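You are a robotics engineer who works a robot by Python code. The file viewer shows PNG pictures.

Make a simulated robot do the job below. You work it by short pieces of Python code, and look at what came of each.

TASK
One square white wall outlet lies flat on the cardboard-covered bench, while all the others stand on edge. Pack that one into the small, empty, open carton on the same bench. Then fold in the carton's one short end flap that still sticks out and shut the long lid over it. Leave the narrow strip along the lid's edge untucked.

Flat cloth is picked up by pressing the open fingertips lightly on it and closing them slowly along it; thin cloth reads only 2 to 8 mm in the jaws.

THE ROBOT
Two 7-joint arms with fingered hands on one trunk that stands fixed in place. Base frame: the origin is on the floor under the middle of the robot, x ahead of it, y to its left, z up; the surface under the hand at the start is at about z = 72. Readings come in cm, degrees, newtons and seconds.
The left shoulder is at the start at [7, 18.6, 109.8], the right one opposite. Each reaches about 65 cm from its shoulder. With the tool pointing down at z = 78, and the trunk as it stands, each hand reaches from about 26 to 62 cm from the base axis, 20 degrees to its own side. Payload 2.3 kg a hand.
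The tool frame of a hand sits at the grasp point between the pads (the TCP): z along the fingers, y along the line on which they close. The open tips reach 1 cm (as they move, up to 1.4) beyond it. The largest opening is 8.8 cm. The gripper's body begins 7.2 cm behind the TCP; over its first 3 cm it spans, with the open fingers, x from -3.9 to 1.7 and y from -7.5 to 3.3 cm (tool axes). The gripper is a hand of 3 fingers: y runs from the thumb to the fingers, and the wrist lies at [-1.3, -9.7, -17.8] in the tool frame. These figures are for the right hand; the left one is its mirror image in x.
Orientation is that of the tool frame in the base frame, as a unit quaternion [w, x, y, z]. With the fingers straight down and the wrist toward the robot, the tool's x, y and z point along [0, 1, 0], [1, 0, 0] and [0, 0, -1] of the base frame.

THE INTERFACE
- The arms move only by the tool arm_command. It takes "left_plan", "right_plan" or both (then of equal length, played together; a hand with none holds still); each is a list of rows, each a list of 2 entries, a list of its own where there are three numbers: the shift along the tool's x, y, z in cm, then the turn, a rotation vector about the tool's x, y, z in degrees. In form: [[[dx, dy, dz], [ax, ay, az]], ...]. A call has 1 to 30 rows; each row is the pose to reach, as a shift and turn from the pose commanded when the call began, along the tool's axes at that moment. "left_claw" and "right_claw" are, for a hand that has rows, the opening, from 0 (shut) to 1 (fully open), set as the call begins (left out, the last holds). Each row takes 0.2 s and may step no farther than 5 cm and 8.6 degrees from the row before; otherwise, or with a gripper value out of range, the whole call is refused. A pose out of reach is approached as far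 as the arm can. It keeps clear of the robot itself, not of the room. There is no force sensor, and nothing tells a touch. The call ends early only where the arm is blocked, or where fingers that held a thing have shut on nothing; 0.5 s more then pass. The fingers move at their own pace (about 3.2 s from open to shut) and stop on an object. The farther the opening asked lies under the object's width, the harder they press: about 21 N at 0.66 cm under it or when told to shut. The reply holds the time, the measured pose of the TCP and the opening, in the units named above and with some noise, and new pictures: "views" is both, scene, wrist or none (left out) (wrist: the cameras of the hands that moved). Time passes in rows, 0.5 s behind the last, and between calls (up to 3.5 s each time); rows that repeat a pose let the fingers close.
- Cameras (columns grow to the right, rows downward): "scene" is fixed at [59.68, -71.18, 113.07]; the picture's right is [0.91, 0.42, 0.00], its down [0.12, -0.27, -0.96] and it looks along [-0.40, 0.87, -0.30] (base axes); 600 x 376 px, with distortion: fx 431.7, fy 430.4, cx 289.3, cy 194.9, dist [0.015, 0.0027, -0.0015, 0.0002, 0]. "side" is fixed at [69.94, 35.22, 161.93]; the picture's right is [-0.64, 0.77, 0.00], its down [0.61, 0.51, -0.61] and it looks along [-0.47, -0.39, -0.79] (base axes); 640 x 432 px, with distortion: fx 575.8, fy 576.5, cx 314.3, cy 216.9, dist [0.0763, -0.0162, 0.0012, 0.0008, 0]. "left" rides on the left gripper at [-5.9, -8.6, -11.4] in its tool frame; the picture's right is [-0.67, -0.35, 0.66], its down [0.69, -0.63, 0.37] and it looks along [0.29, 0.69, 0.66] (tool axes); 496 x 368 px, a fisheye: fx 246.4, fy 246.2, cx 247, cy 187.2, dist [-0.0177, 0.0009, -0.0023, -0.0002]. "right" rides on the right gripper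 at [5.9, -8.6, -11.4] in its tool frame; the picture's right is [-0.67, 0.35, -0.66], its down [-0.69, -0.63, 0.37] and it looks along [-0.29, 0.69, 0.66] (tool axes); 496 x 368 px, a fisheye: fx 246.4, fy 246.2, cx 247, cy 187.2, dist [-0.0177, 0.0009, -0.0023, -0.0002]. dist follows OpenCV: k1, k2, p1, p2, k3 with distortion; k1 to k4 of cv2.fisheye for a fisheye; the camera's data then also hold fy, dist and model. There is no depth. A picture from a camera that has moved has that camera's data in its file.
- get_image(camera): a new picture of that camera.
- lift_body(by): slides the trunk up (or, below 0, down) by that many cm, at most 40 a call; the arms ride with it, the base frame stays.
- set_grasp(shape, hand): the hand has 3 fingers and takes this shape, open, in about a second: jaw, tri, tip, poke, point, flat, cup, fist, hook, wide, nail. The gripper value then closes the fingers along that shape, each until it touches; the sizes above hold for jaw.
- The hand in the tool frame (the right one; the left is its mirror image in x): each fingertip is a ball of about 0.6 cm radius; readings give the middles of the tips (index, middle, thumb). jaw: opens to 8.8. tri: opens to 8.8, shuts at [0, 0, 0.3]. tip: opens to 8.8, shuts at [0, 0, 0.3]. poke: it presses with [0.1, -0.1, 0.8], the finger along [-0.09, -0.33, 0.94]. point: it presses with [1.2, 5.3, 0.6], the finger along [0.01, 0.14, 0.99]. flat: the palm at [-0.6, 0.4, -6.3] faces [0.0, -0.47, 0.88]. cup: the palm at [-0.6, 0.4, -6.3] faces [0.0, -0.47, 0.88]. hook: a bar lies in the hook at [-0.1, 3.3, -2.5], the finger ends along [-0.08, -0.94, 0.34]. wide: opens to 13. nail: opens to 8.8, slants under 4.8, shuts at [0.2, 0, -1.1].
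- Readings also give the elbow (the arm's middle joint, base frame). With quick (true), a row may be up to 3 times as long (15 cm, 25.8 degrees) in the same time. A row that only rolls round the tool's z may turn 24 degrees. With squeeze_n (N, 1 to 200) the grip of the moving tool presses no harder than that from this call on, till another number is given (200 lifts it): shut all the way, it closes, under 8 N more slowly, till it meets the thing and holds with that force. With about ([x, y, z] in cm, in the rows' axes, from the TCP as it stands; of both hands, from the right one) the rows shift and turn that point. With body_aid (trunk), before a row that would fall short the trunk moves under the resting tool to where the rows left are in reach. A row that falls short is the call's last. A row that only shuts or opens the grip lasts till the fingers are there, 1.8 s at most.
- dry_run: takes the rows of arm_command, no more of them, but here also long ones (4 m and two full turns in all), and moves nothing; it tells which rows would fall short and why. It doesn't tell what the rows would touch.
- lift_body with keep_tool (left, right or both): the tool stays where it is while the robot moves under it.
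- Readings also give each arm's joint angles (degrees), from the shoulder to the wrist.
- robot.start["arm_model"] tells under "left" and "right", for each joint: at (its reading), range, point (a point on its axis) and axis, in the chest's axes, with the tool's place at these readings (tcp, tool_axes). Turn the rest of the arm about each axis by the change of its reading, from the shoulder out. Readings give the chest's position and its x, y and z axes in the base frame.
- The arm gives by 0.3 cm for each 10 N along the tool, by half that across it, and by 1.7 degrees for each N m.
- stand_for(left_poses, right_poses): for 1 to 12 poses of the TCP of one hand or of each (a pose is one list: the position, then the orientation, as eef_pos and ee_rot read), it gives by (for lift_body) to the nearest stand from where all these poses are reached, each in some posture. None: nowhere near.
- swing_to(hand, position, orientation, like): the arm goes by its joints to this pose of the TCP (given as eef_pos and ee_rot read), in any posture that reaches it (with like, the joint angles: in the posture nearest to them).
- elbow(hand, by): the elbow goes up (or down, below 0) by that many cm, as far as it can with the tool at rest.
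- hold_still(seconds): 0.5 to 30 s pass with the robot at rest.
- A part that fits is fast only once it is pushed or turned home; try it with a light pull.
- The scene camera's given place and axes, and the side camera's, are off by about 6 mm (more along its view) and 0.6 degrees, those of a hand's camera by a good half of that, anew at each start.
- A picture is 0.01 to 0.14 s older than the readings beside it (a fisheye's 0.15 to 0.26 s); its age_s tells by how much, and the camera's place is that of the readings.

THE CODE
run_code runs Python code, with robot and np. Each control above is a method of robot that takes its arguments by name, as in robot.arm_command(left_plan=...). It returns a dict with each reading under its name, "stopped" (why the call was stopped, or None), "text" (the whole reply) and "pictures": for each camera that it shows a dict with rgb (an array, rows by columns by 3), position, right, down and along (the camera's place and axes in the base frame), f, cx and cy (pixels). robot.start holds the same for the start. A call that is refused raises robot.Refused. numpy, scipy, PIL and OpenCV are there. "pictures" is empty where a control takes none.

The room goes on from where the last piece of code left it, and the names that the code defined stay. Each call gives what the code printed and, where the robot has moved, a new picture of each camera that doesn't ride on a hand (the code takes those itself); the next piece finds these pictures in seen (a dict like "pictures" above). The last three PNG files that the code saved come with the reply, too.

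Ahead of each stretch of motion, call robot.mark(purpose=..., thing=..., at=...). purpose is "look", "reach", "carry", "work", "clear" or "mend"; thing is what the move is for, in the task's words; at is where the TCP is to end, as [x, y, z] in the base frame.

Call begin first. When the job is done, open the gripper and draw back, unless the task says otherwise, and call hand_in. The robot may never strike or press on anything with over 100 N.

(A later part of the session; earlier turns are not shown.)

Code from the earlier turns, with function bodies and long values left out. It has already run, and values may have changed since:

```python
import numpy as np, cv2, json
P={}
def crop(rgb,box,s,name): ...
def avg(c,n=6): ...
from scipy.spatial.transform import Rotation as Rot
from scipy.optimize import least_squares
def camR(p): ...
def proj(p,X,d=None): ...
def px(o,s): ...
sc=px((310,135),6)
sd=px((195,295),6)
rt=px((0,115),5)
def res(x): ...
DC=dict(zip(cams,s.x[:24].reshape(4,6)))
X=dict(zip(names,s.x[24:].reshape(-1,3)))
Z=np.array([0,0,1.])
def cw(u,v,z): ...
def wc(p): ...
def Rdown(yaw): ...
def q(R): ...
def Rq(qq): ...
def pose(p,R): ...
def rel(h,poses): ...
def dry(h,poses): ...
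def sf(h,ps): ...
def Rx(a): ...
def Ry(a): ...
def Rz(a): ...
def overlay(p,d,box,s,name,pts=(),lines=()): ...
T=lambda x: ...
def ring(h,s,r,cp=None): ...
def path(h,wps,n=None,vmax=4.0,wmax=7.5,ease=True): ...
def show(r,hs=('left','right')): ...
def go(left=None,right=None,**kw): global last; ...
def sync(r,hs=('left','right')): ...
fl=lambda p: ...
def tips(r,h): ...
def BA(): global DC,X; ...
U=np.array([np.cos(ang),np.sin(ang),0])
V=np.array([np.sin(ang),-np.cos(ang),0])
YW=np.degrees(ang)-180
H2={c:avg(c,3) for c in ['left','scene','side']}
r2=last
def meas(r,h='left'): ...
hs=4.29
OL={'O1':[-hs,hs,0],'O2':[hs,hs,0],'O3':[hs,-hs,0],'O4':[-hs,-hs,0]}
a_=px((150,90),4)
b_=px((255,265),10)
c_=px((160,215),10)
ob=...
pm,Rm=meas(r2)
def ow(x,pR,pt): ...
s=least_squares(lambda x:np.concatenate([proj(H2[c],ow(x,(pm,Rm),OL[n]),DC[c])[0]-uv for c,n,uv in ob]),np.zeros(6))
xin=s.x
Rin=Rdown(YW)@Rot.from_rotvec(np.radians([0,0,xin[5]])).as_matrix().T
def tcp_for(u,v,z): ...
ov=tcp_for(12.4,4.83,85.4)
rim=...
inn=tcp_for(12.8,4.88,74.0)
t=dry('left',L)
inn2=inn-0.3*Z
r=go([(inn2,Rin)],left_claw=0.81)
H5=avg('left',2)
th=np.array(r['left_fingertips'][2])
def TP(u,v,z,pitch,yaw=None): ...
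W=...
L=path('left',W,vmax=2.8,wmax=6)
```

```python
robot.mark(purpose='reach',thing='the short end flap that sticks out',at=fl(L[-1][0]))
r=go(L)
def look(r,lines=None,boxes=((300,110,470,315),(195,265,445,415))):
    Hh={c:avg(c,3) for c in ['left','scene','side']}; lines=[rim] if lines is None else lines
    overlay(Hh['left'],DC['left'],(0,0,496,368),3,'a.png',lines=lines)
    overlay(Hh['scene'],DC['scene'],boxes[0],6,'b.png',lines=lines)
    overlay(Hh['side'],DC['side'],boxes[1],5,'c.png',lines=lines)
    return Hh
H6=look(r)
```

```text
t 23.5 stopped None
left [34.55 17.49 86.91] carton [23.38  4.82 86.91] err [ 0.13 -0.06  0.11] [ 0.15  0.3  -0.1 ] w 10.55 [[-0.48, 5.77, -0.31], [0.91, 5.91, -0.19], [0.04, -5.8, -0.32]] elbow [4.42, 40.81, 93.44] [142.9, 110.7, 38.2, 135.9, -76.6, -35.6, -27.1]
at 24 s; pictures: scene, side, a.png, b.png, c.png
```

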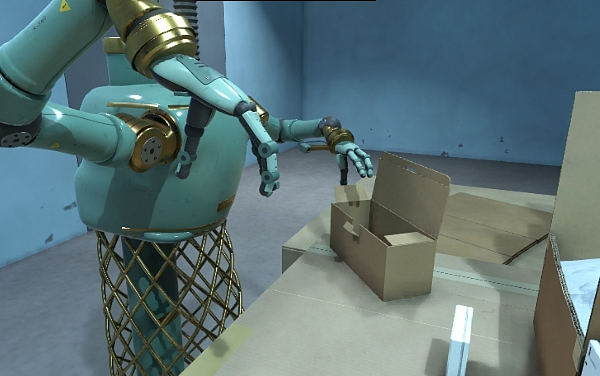

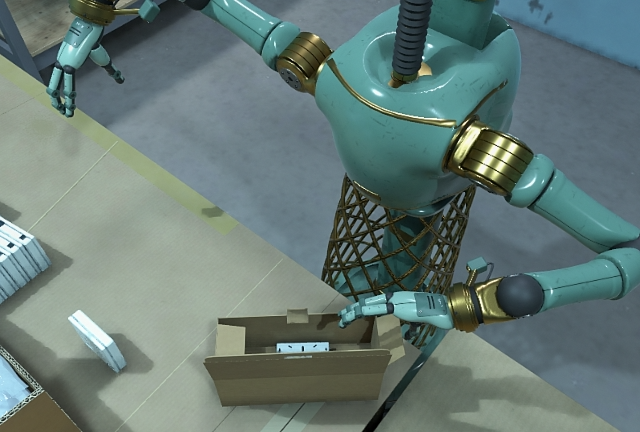

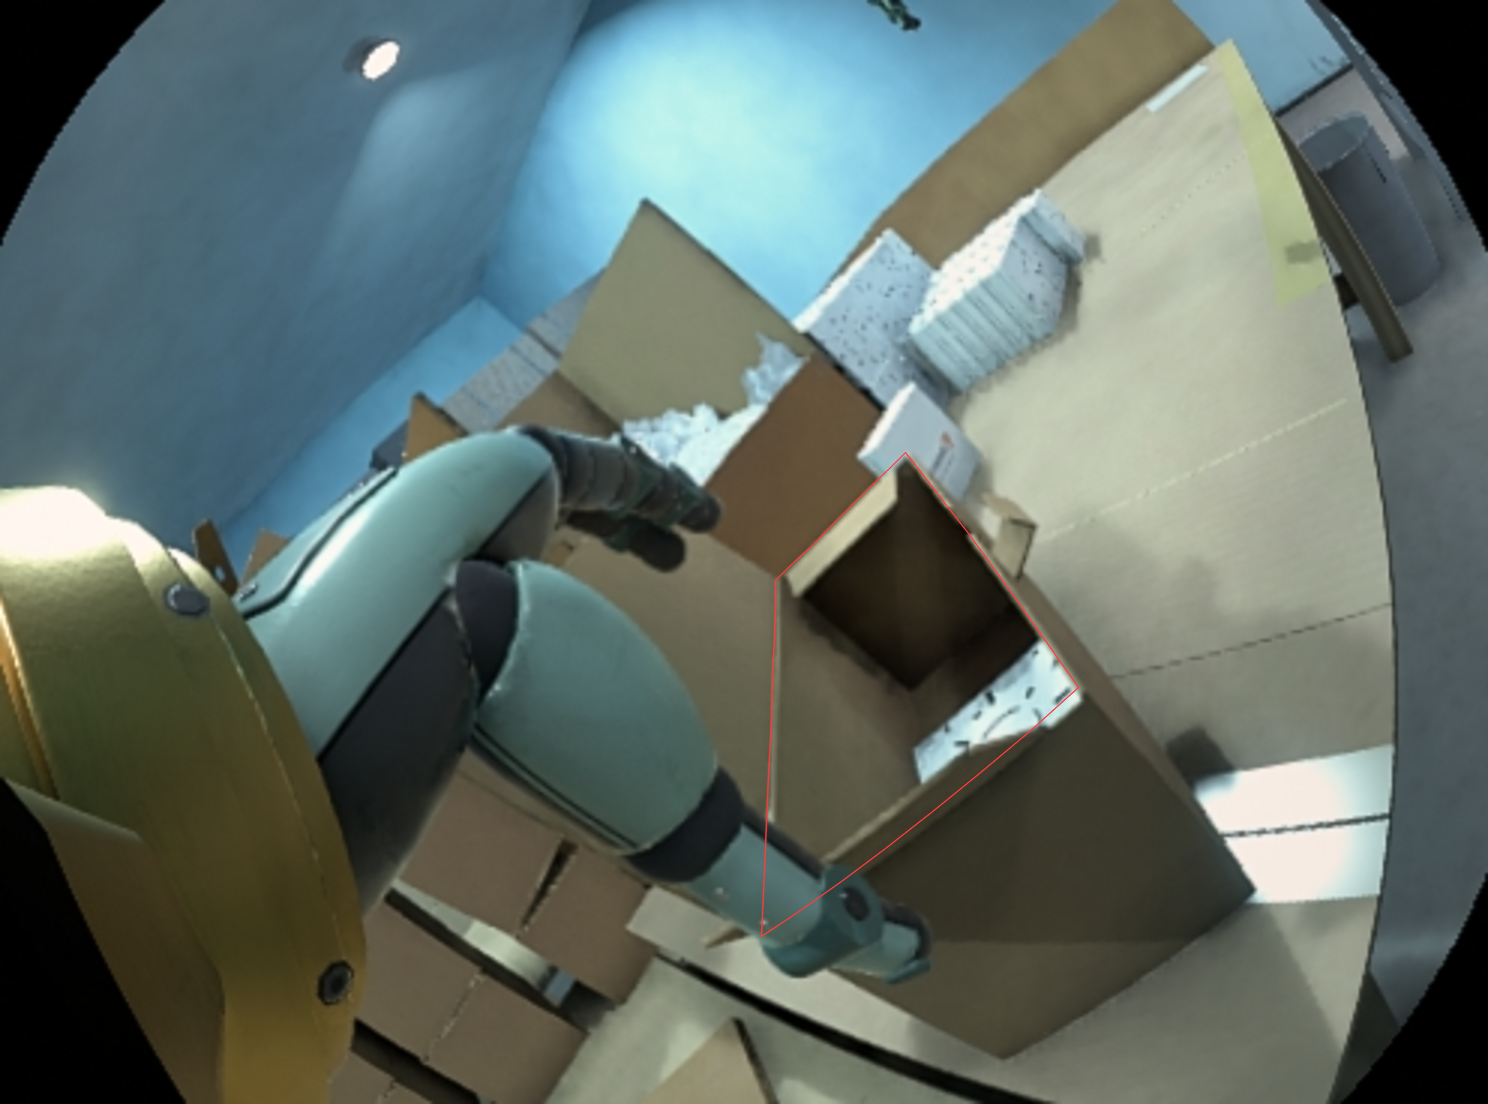

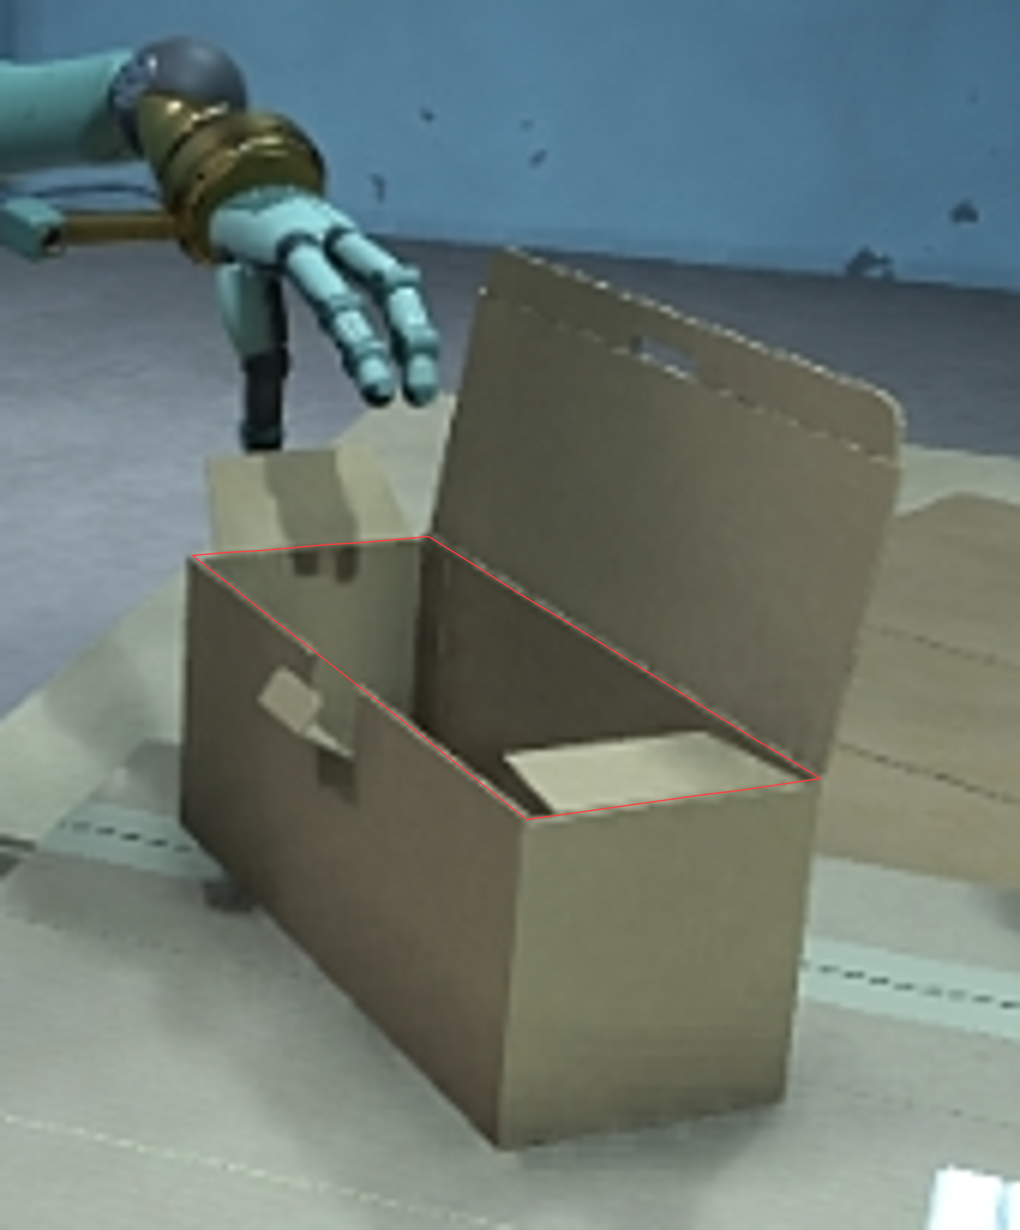

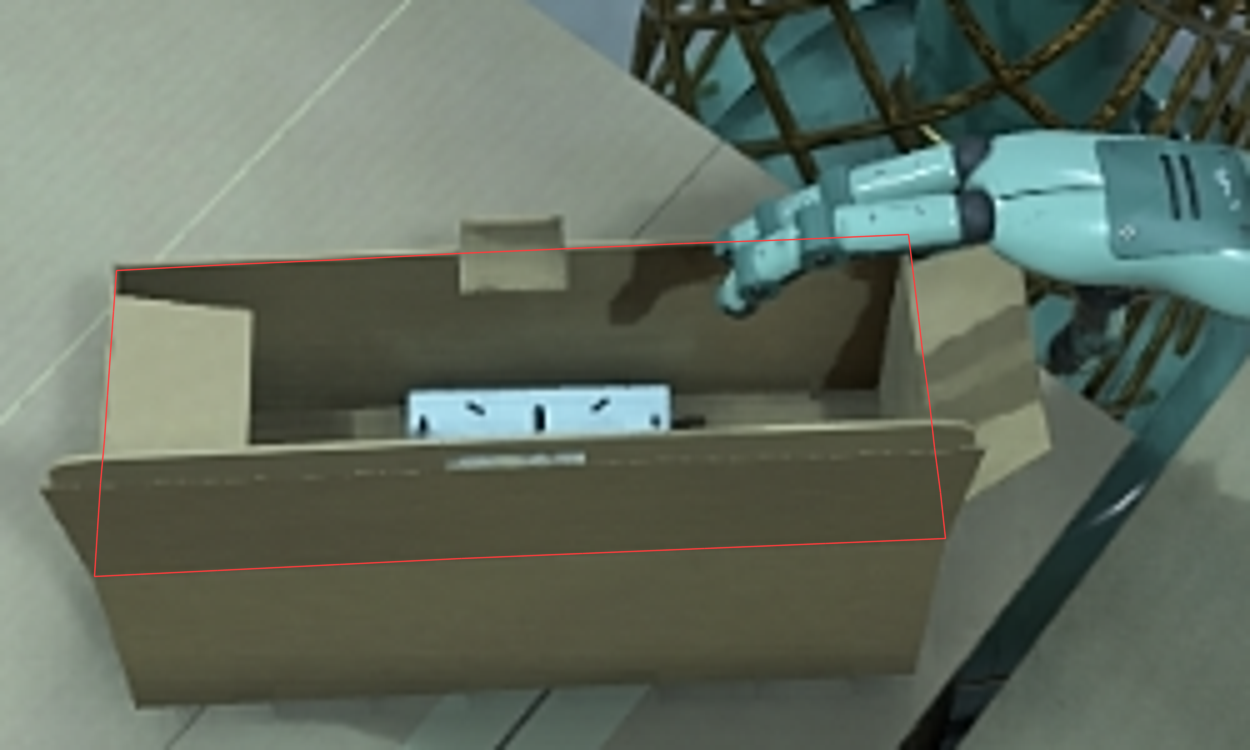

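```python
def FA(t,r=3.0,d=0.7,pitch=32):
    t=np.radians(t); return TP(24.3+r*np.cos(t)+d*np.sin(t),4.8,82.72+r*np.sin(t)-d*np.cos(t),pitch)
robot.mark(purpose='work',thing='fold in the short end flap',at=fl(FA(182,pitch=24)[0]))
L=[TP(28.0,4.8,84.0,32),TP(27.2,4.8,84.3,32),FA(60),FA(78),FA(97),FA(118,pitch=31)]
r=go(L); H7=look(r)
```

```text
t 25.4 stopped None
left [37.88 13.72 88.52] carton [18.35  4.75 88.52] err [ 0.01 -0.02  0.11] [0.08 0.24 0.  ] w 10.55 [[-0.48, 5.77, -0.31], [0.91, 5.91, -0.19], [0.04, -5.8, -0.32]] elbow [10.91, 41.16, 101.65] [143.9, 83.3, 30.4, 133.2, -87.9, -13.9, -2.7]
at 25 s; pictures: scene, side, a.png, b.png, c.png
```

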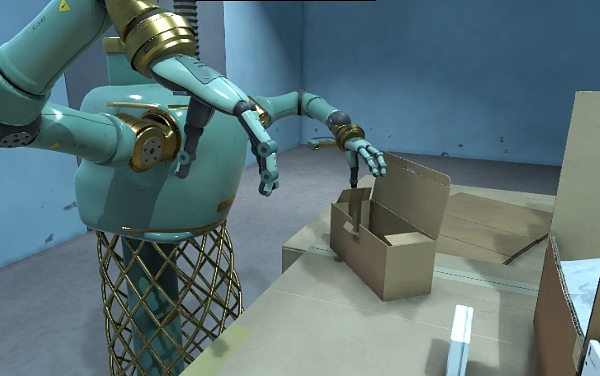

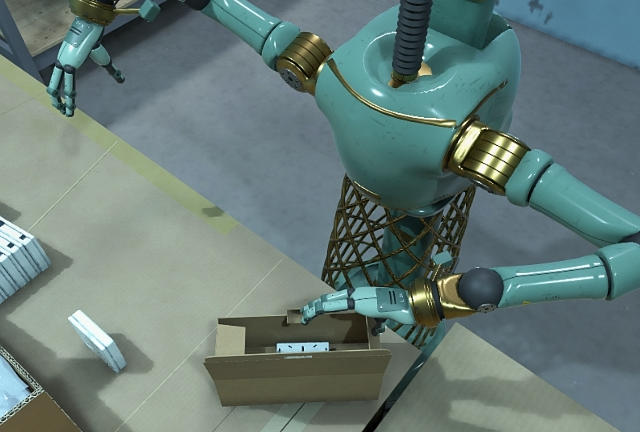

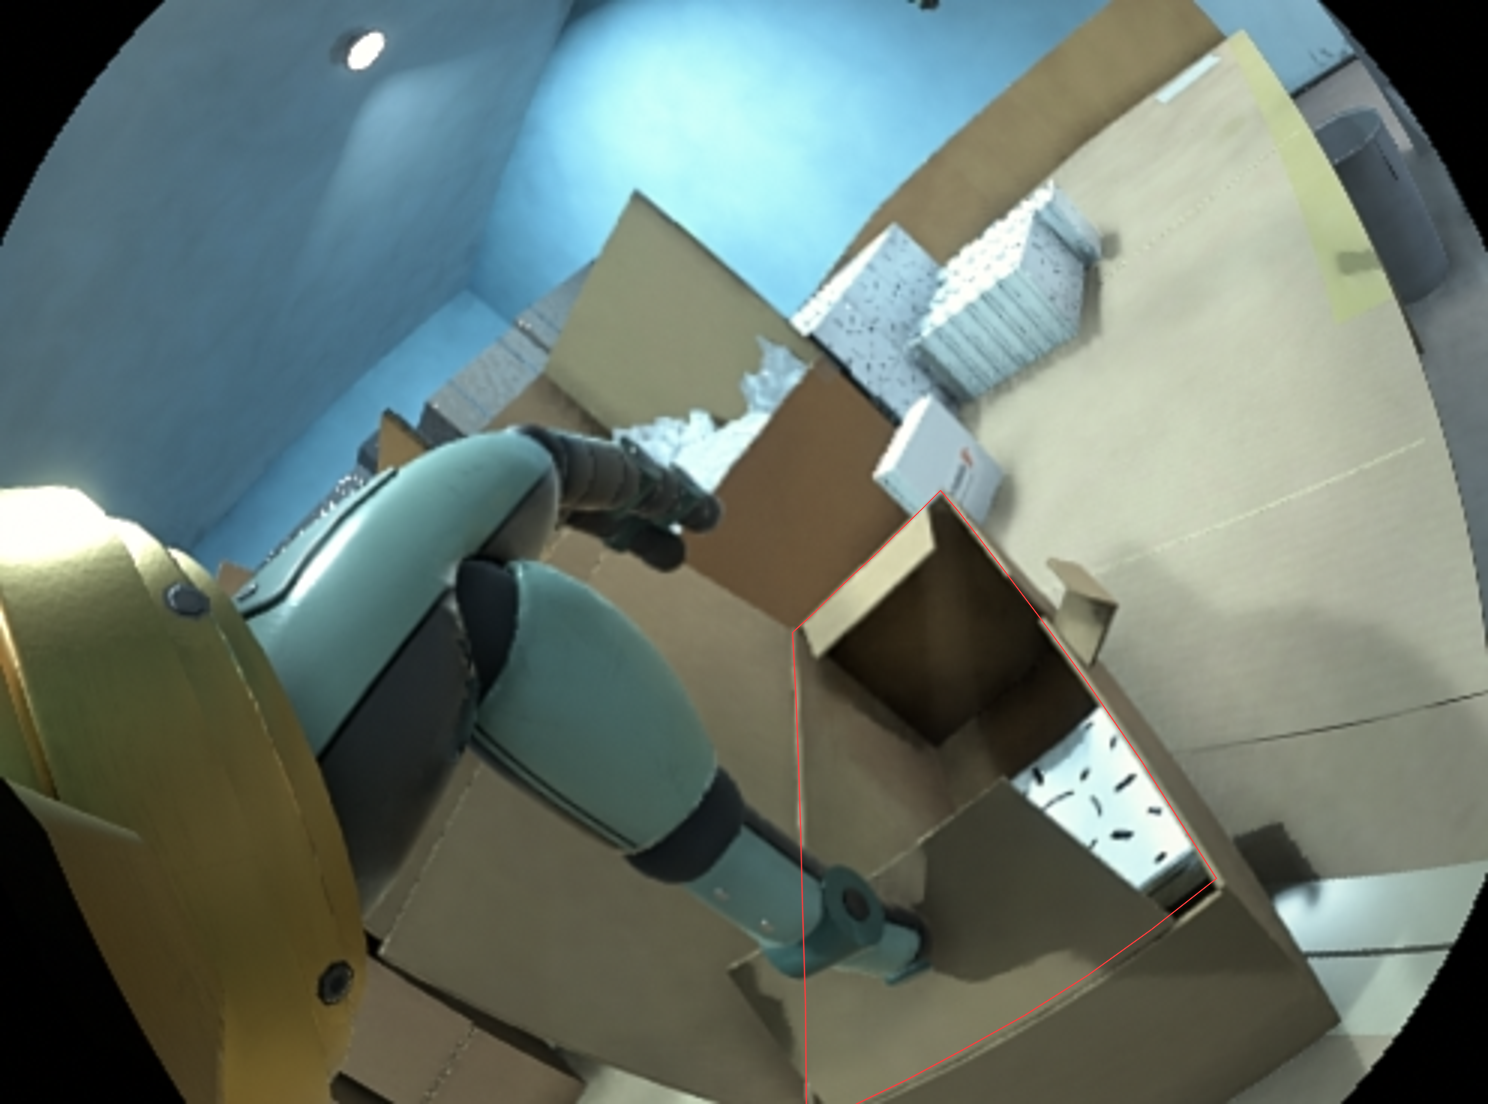

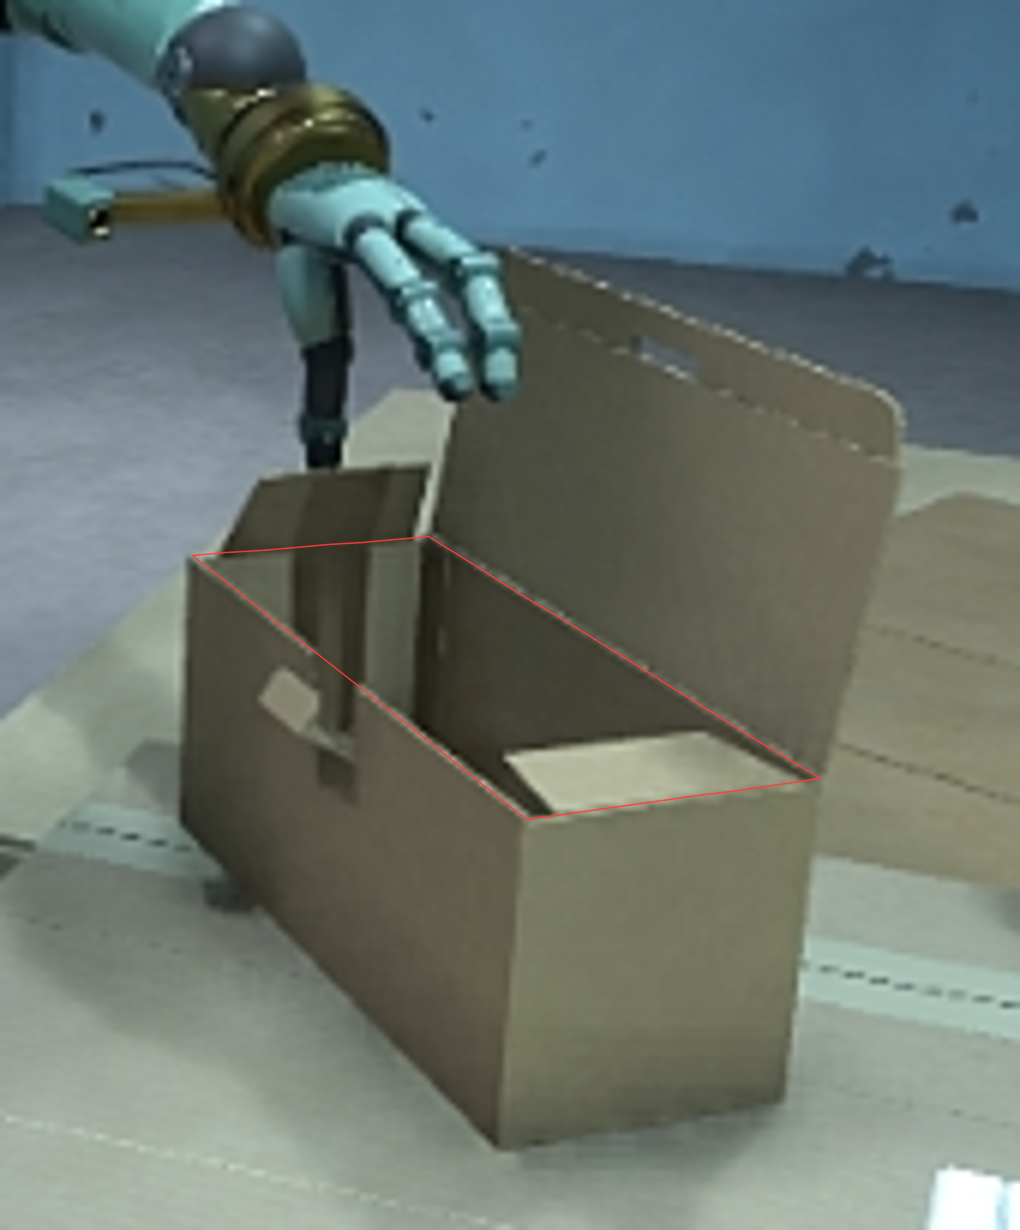

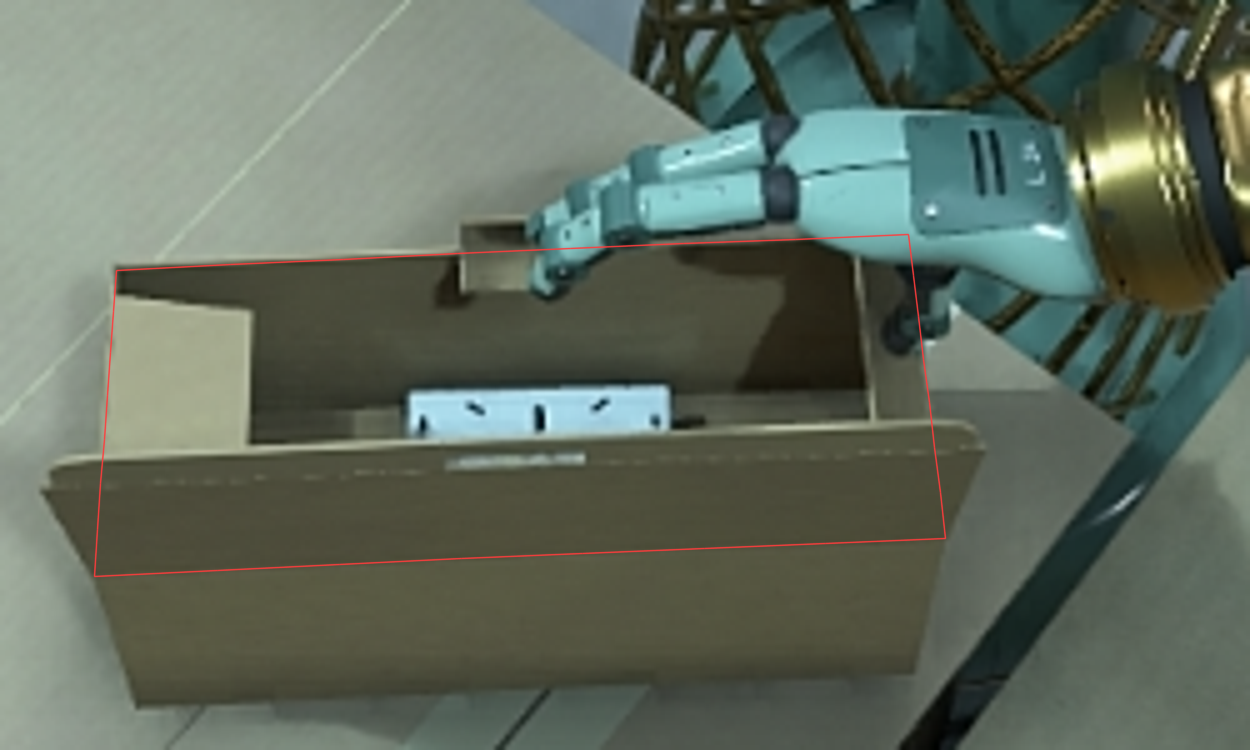

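```python
L=[FA(135,pitch=29),FA(152,pitch=27),FA(168,pitch=25),FA(179,pitch=23.5),FA(187,pitch=23)]
t=dry('left',L); print(t)
if 'every row' in t:
    r=go(L)
    def flap(t):
        t=np.radians(t); e=lambda v:cw(24.3+4.15*np.cos(t),v,82.72+4.15*np.sin(t)); return [cw(24.3,1,82.72),e(1.7),e(8.4),cw(24.3,9.3,82.72)]
    H8=look(r,[rim,flap(180)])
```

```text
every row is in reach
left fingertips at the last pose, as now bent (base frame): [[42.8, 7.5, 87.6], [43.9, 8.4, 87.6], [35.9, 15.8, 83.1]]
t 26.7 stopped None
left [39.78 11.59 85.19] carton [15.5   4.72 85.19] err [ 0.16 -0.23  0.17] [0.23 0.31 0.24] w 10.55 [[-0.48, 5.77, -0.31], [0.91, 5.91, -0.19], [0.05, -5.87, -0.45]] elbow [16.15, 39.08, 104.61] [127.5, 67.6, 41.2, 128.1, -114.6, -12.8, 29.5]
at 27 s; pictures: scene, side, a.png, b.png, c.png
```

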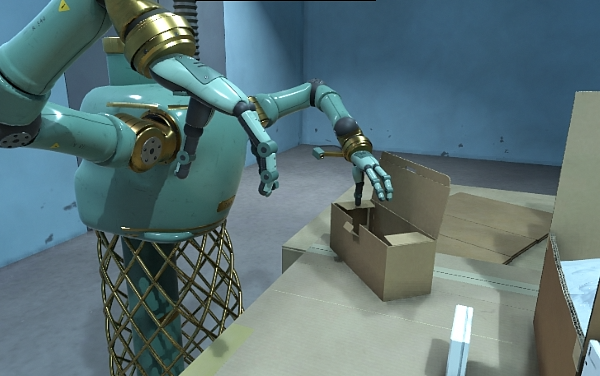

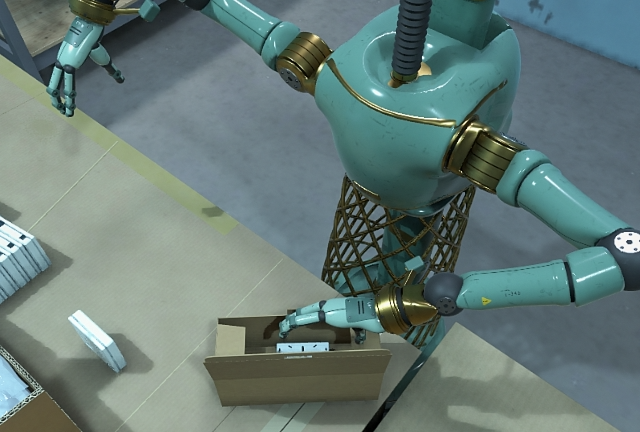

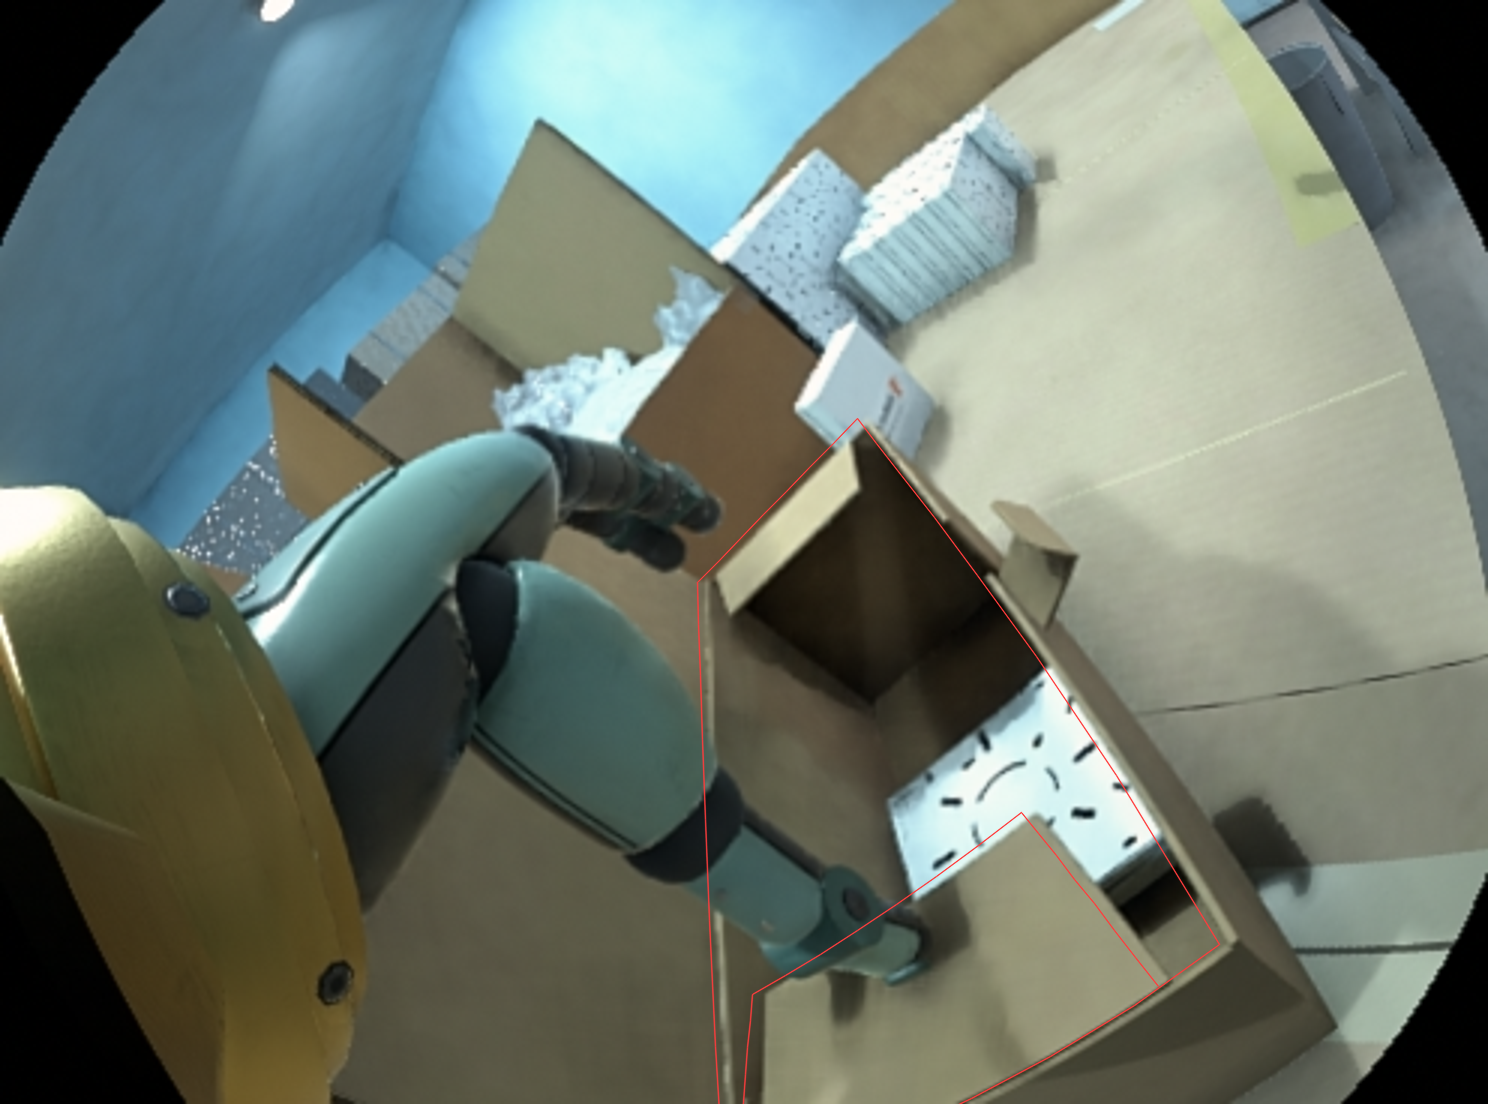

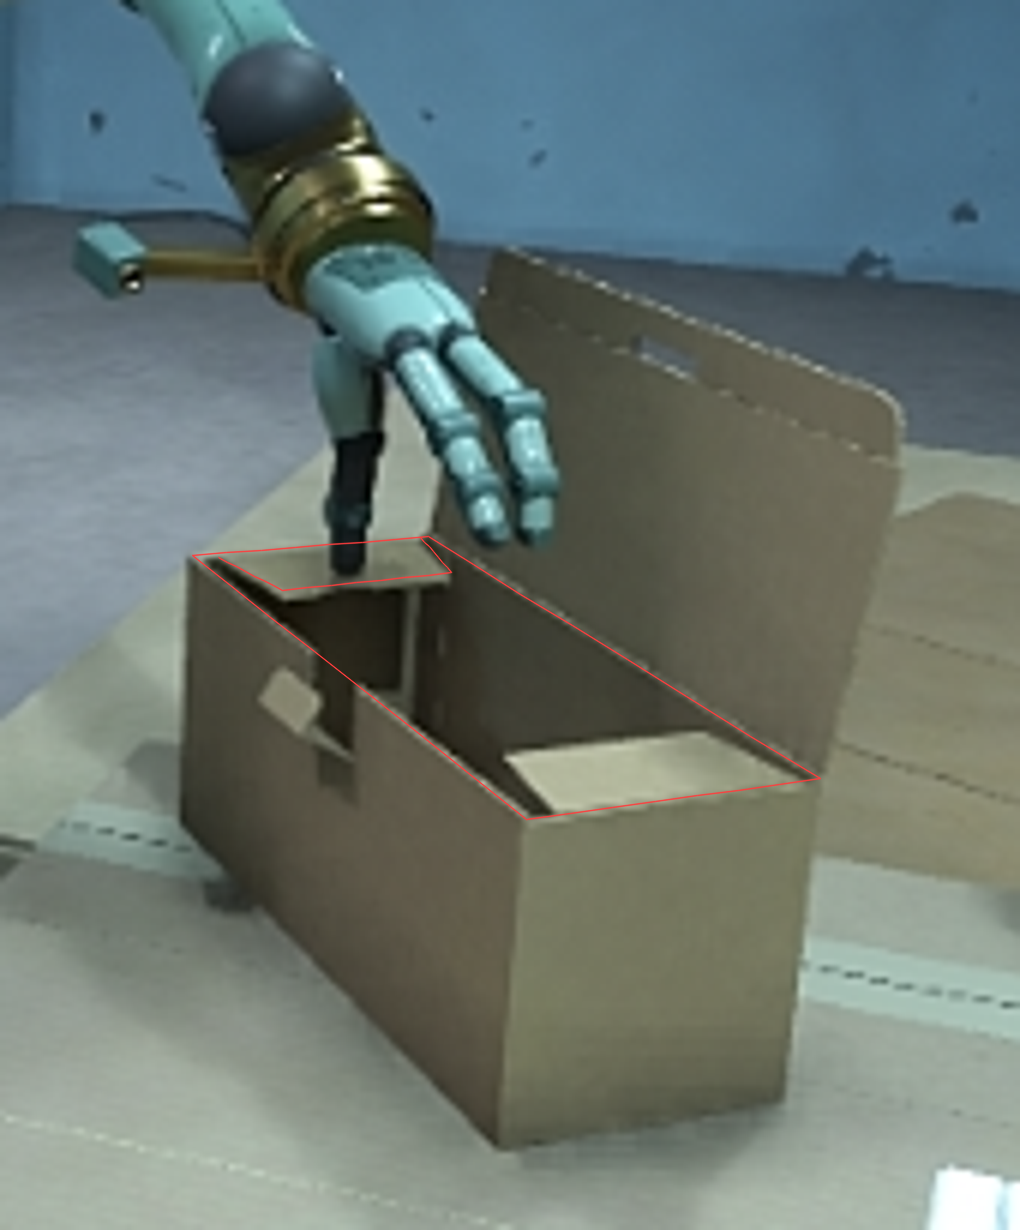

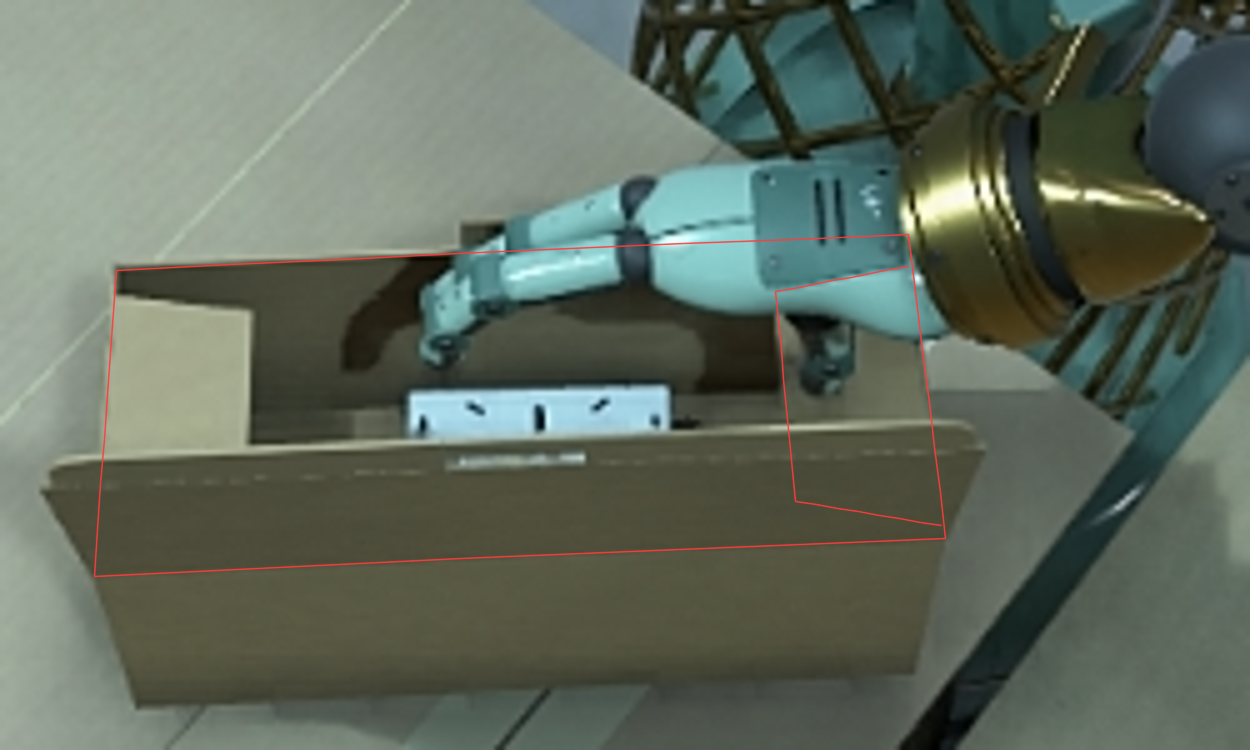

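```python
def ray_fit(obsl,fun,x0):
    return least_squares(lambda x:np.concatenate([proj(p,fun(x,i),DC[c])[0]-uv for i,(c,p,uv) in enumerate(obsl)]),x0)
o=[('scene',P['scene'],sc(480,112)),('scene',P['scene'],sc(790,228)),('side',P['side'],sd(1100,328)),('side',P['side'],sd(150,362)),('right',P['right'],rt(500,140))]
s=ray_fit(o,lambda x,i:cw(x[2+i],x[0],x[1]),[11,94,22,2,22,2,2]); print('strip top',s.x,s.fun); vs,zs=s.x[:2]
for uv in [(630,353),(565,398),(765,248)]:
    s=ray_fit([('left',P['left'],np.array(uv)/2)],lambda x,i:[x[0],x[1],72.05],[60,10]); print('behind',s.x,wc([*s.x,72]))
def LP(u,v,z,roll,pitch=0): return (cw(u,v,z),Rdown(YW+1.5)@Ry(-roll)@Rx(-pitch))
print(LP(0,0,0,12)[1][:,2]@V)
W=[LP(15.0,4.8,89.5,0,17),LP(13.8,6.0,95.0,3,8),LP(12.8,10.2,96.8,8,2),LP(12.4,13.7,95.2,12),LP(12.3,13.6,90.3,12)]
L=path('left',W,vmax=2.8,wmax=6)
t=dry('left',L); print(len(L),t)
for p,R in L: print(wc(p+R@th),wc(p+R@np.array([0.91,5.91,-.19])))
if 'every row' in t and zs<94.6:
    robot.mark(purpose='reach',thing='the long lid',at=fl(L[-1][0]))
    r=go(L); H9=look(r,[rim,flap(180)],boxes=((310,90,490,315),(185,265,435,425)))
```

```text
strip top [11.31 94.02 20.44  2.79 22.35  2.37  3.76] [ 0.1  -0.26  0.01 -0.04 -0.02 -0.48  0.03  0.61 -0.04  0.24]
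behind [74.93 27.23] [ 3.44 41.25 72.  ]
behind [77.37 40.05] [11.28 51.68 72.  ]
behind [70.89  0.53] [-13.61  20.31  72.  ]
-0.2078404446740264
11 every row is in reach
left fingertips at the last pose, as now bent (base frame): [[52.2, 10.6, 90.8], [53.3, 11.5, 90.4], [44.5, 19.4, 90.8]]
[21.11  4.7  84.19] [10.19  5.65 88.4 ]
[20.84  4.62 86.32] [ 9.76  5.7  90.06]
[20.54  4.79 89.22] [ 9.25  5.99 92.24]
[20.13  5.24 92.36] [ 8.66  6.48 94.54]
[19.5   5.98 94.71] [ 7.91  7.23 96.08]
[18.92  8.19 96.35] [ 7.26  9.43 96.92]
[18.49 10.87 96.88] [ 6.81 12.06 96.91]
[18.21 13.5  95.84] [ 6.53 14.64 95.55]
[18.19 13.65 93.99] [ 6.51 14.78 93.69]
[18.15 13.6  91.91] [ 6.47 14.73 91.6 ]
[18.1  13.55 90.6 ] [ 6.42 14.68 90.3 ]
t 29.2 stopped None
left [48.52 14.99 90.46] carton [12.14 13.48 90.46] err [ 0.02 -0.2   0.16] [ 0.35  0.02 -0.07] w 10.55 [[-0.48, 5.77, -0.31], [0.91, 5.91, -0.19], [0.07, -5.89, -0.3]] elbow [24.61, 30.86, 107.33] [118.3, 38.1, 57.8, 66.1, -36.4, -59.2, -29.8]
at 29 s; pictures: scene, side, a.png, b.png, c.png
```

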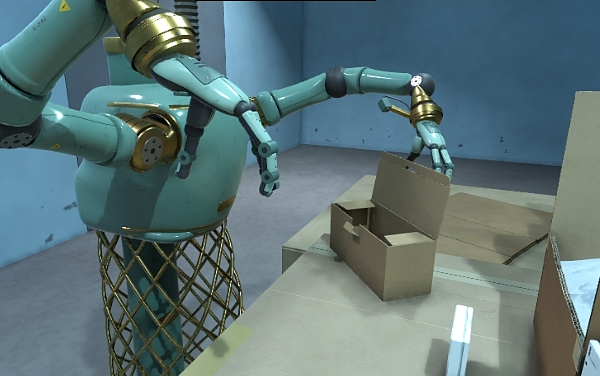

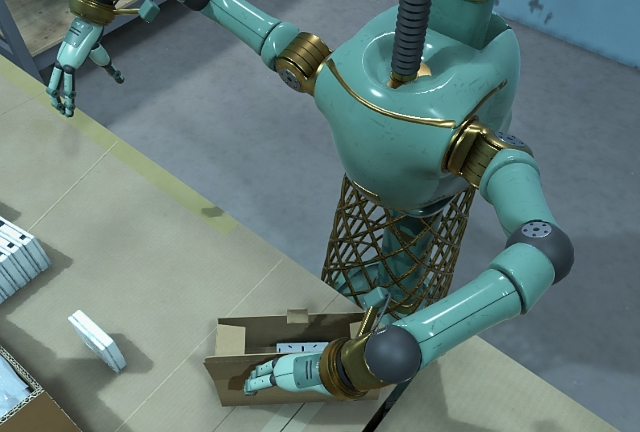

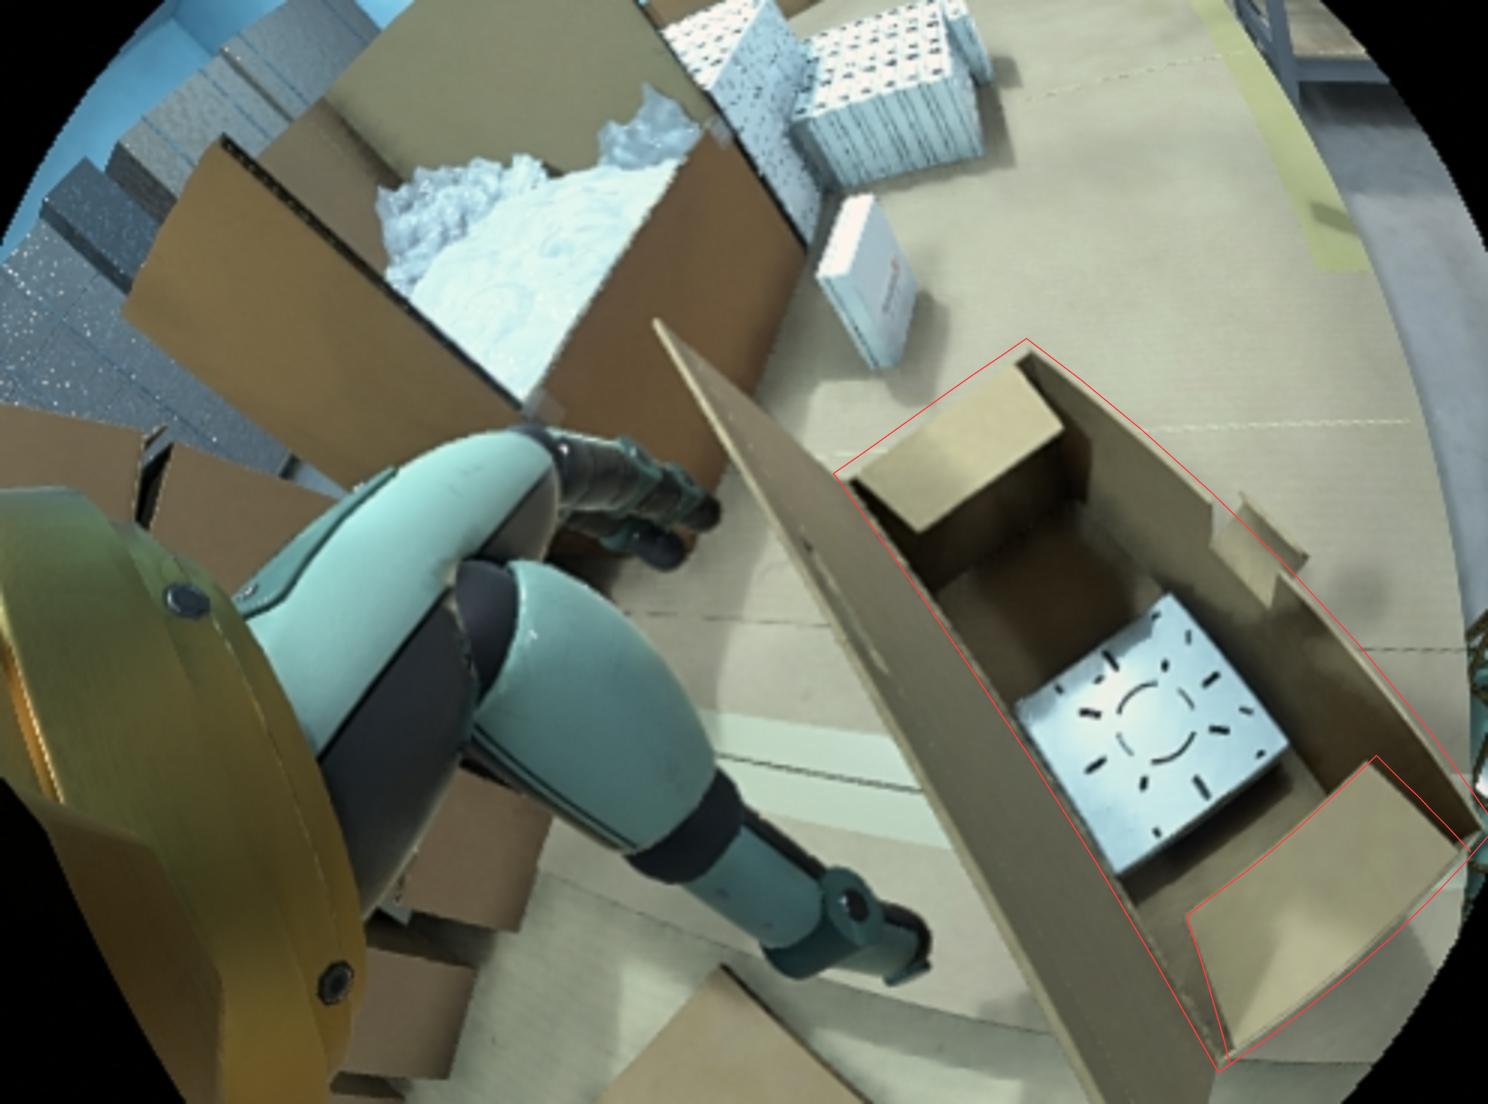

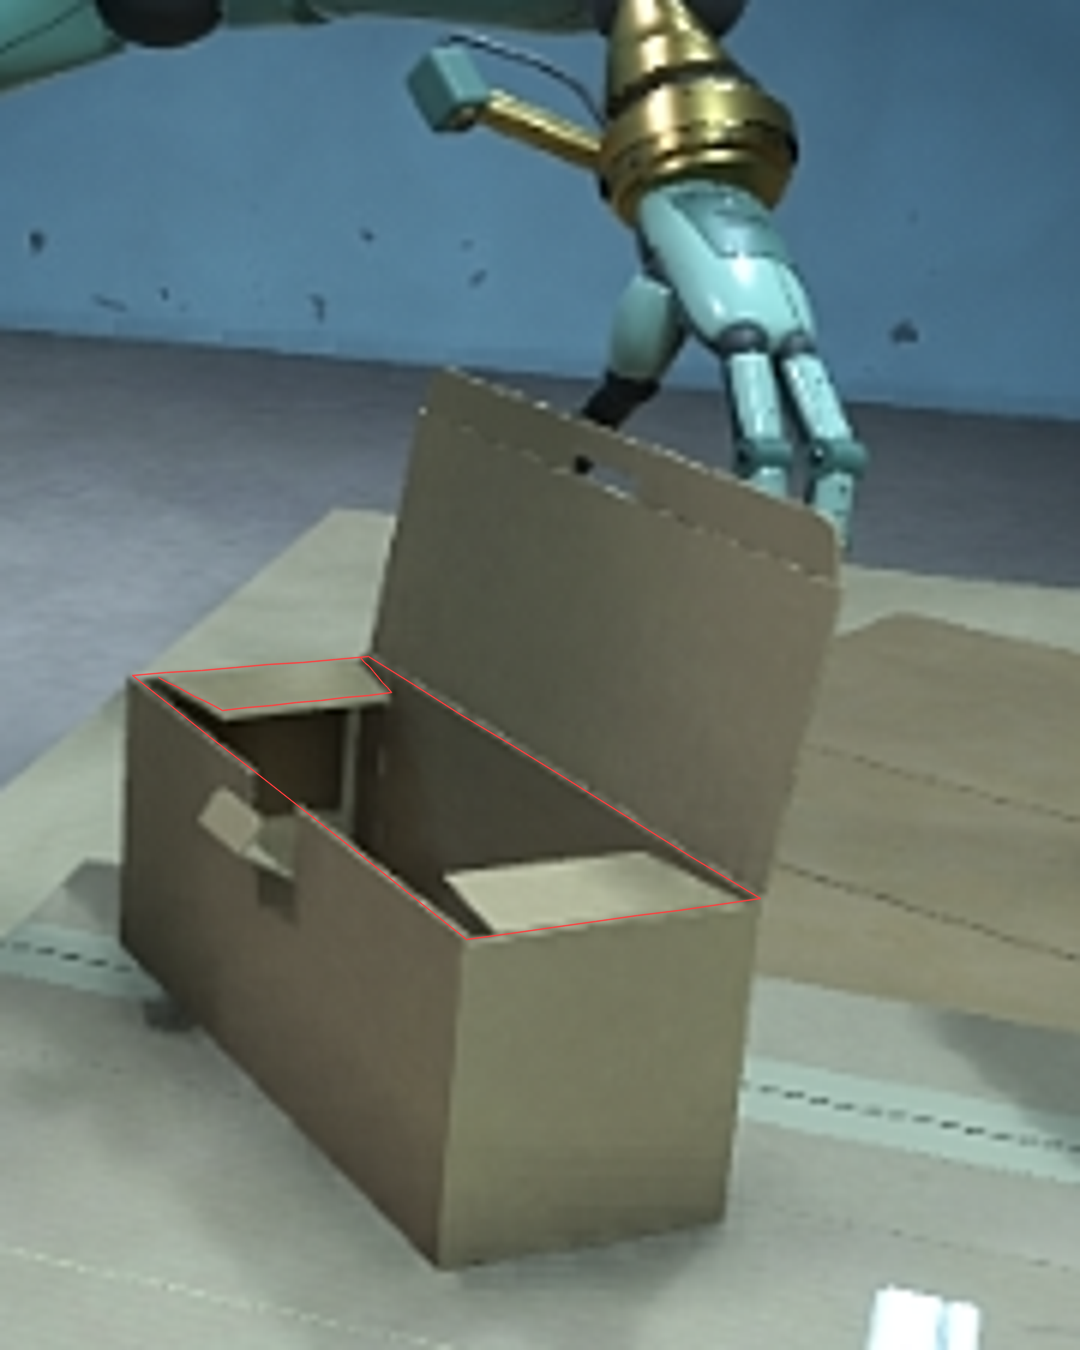

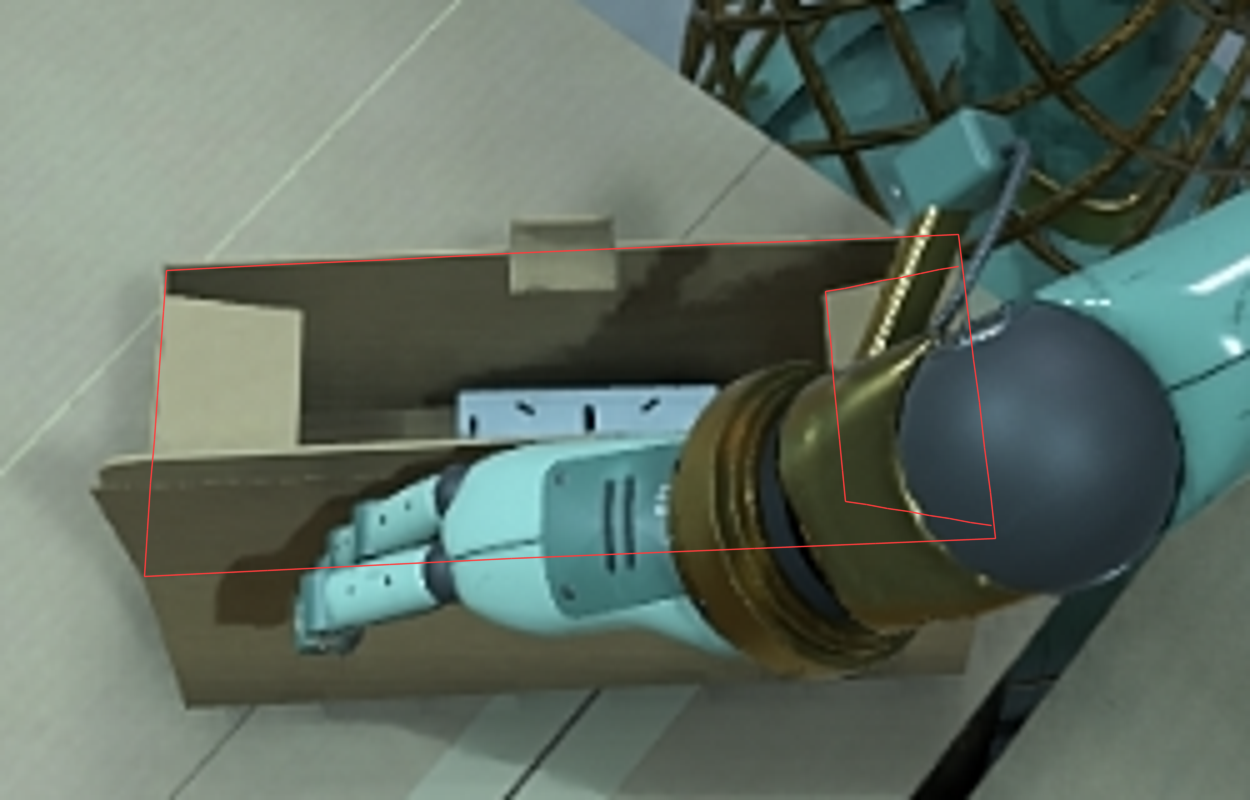

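```python
def LA(t,roll,r=7.5,d=0.8):
    t=np.radians(t); return LP(12.3,9.6+r*np.cos(t)+d*np.sin(t),82.75+r*np.sin(t)-d*np.cos(t)-0.28,roll)
robot.mark(purpose='work',thing='shut the long lid',at=fl(LA(180,0)[0]))
L=[LP(12.3,12.8,90.0,12),LA(80,12),LA(89,12),LA(99,12),LA(108,11)]
r=go(L); H10=look(r,boxes=((310,90,490,315),(185,265,435,425)))
```

```text
t 30.5 stopped None
left [44.17 11.33 89.99] carton [12.35  7.8  89.99] err [-0.22 -0.13  0.14] [ 0.18  0.32 -0.27] w 10.55 [[-0.48, 5.77, -0.31], [0.91, 5.91, -0.19], [0.07, -5.89, -0.3]] elbow [22.38, 32.75, 109.24] [126.0, 42.6, 54.5, 90.0, -45.2, -47.1, -13.8]
at 30 s; pictures: scene, side, a.png, b.png, c.png
```

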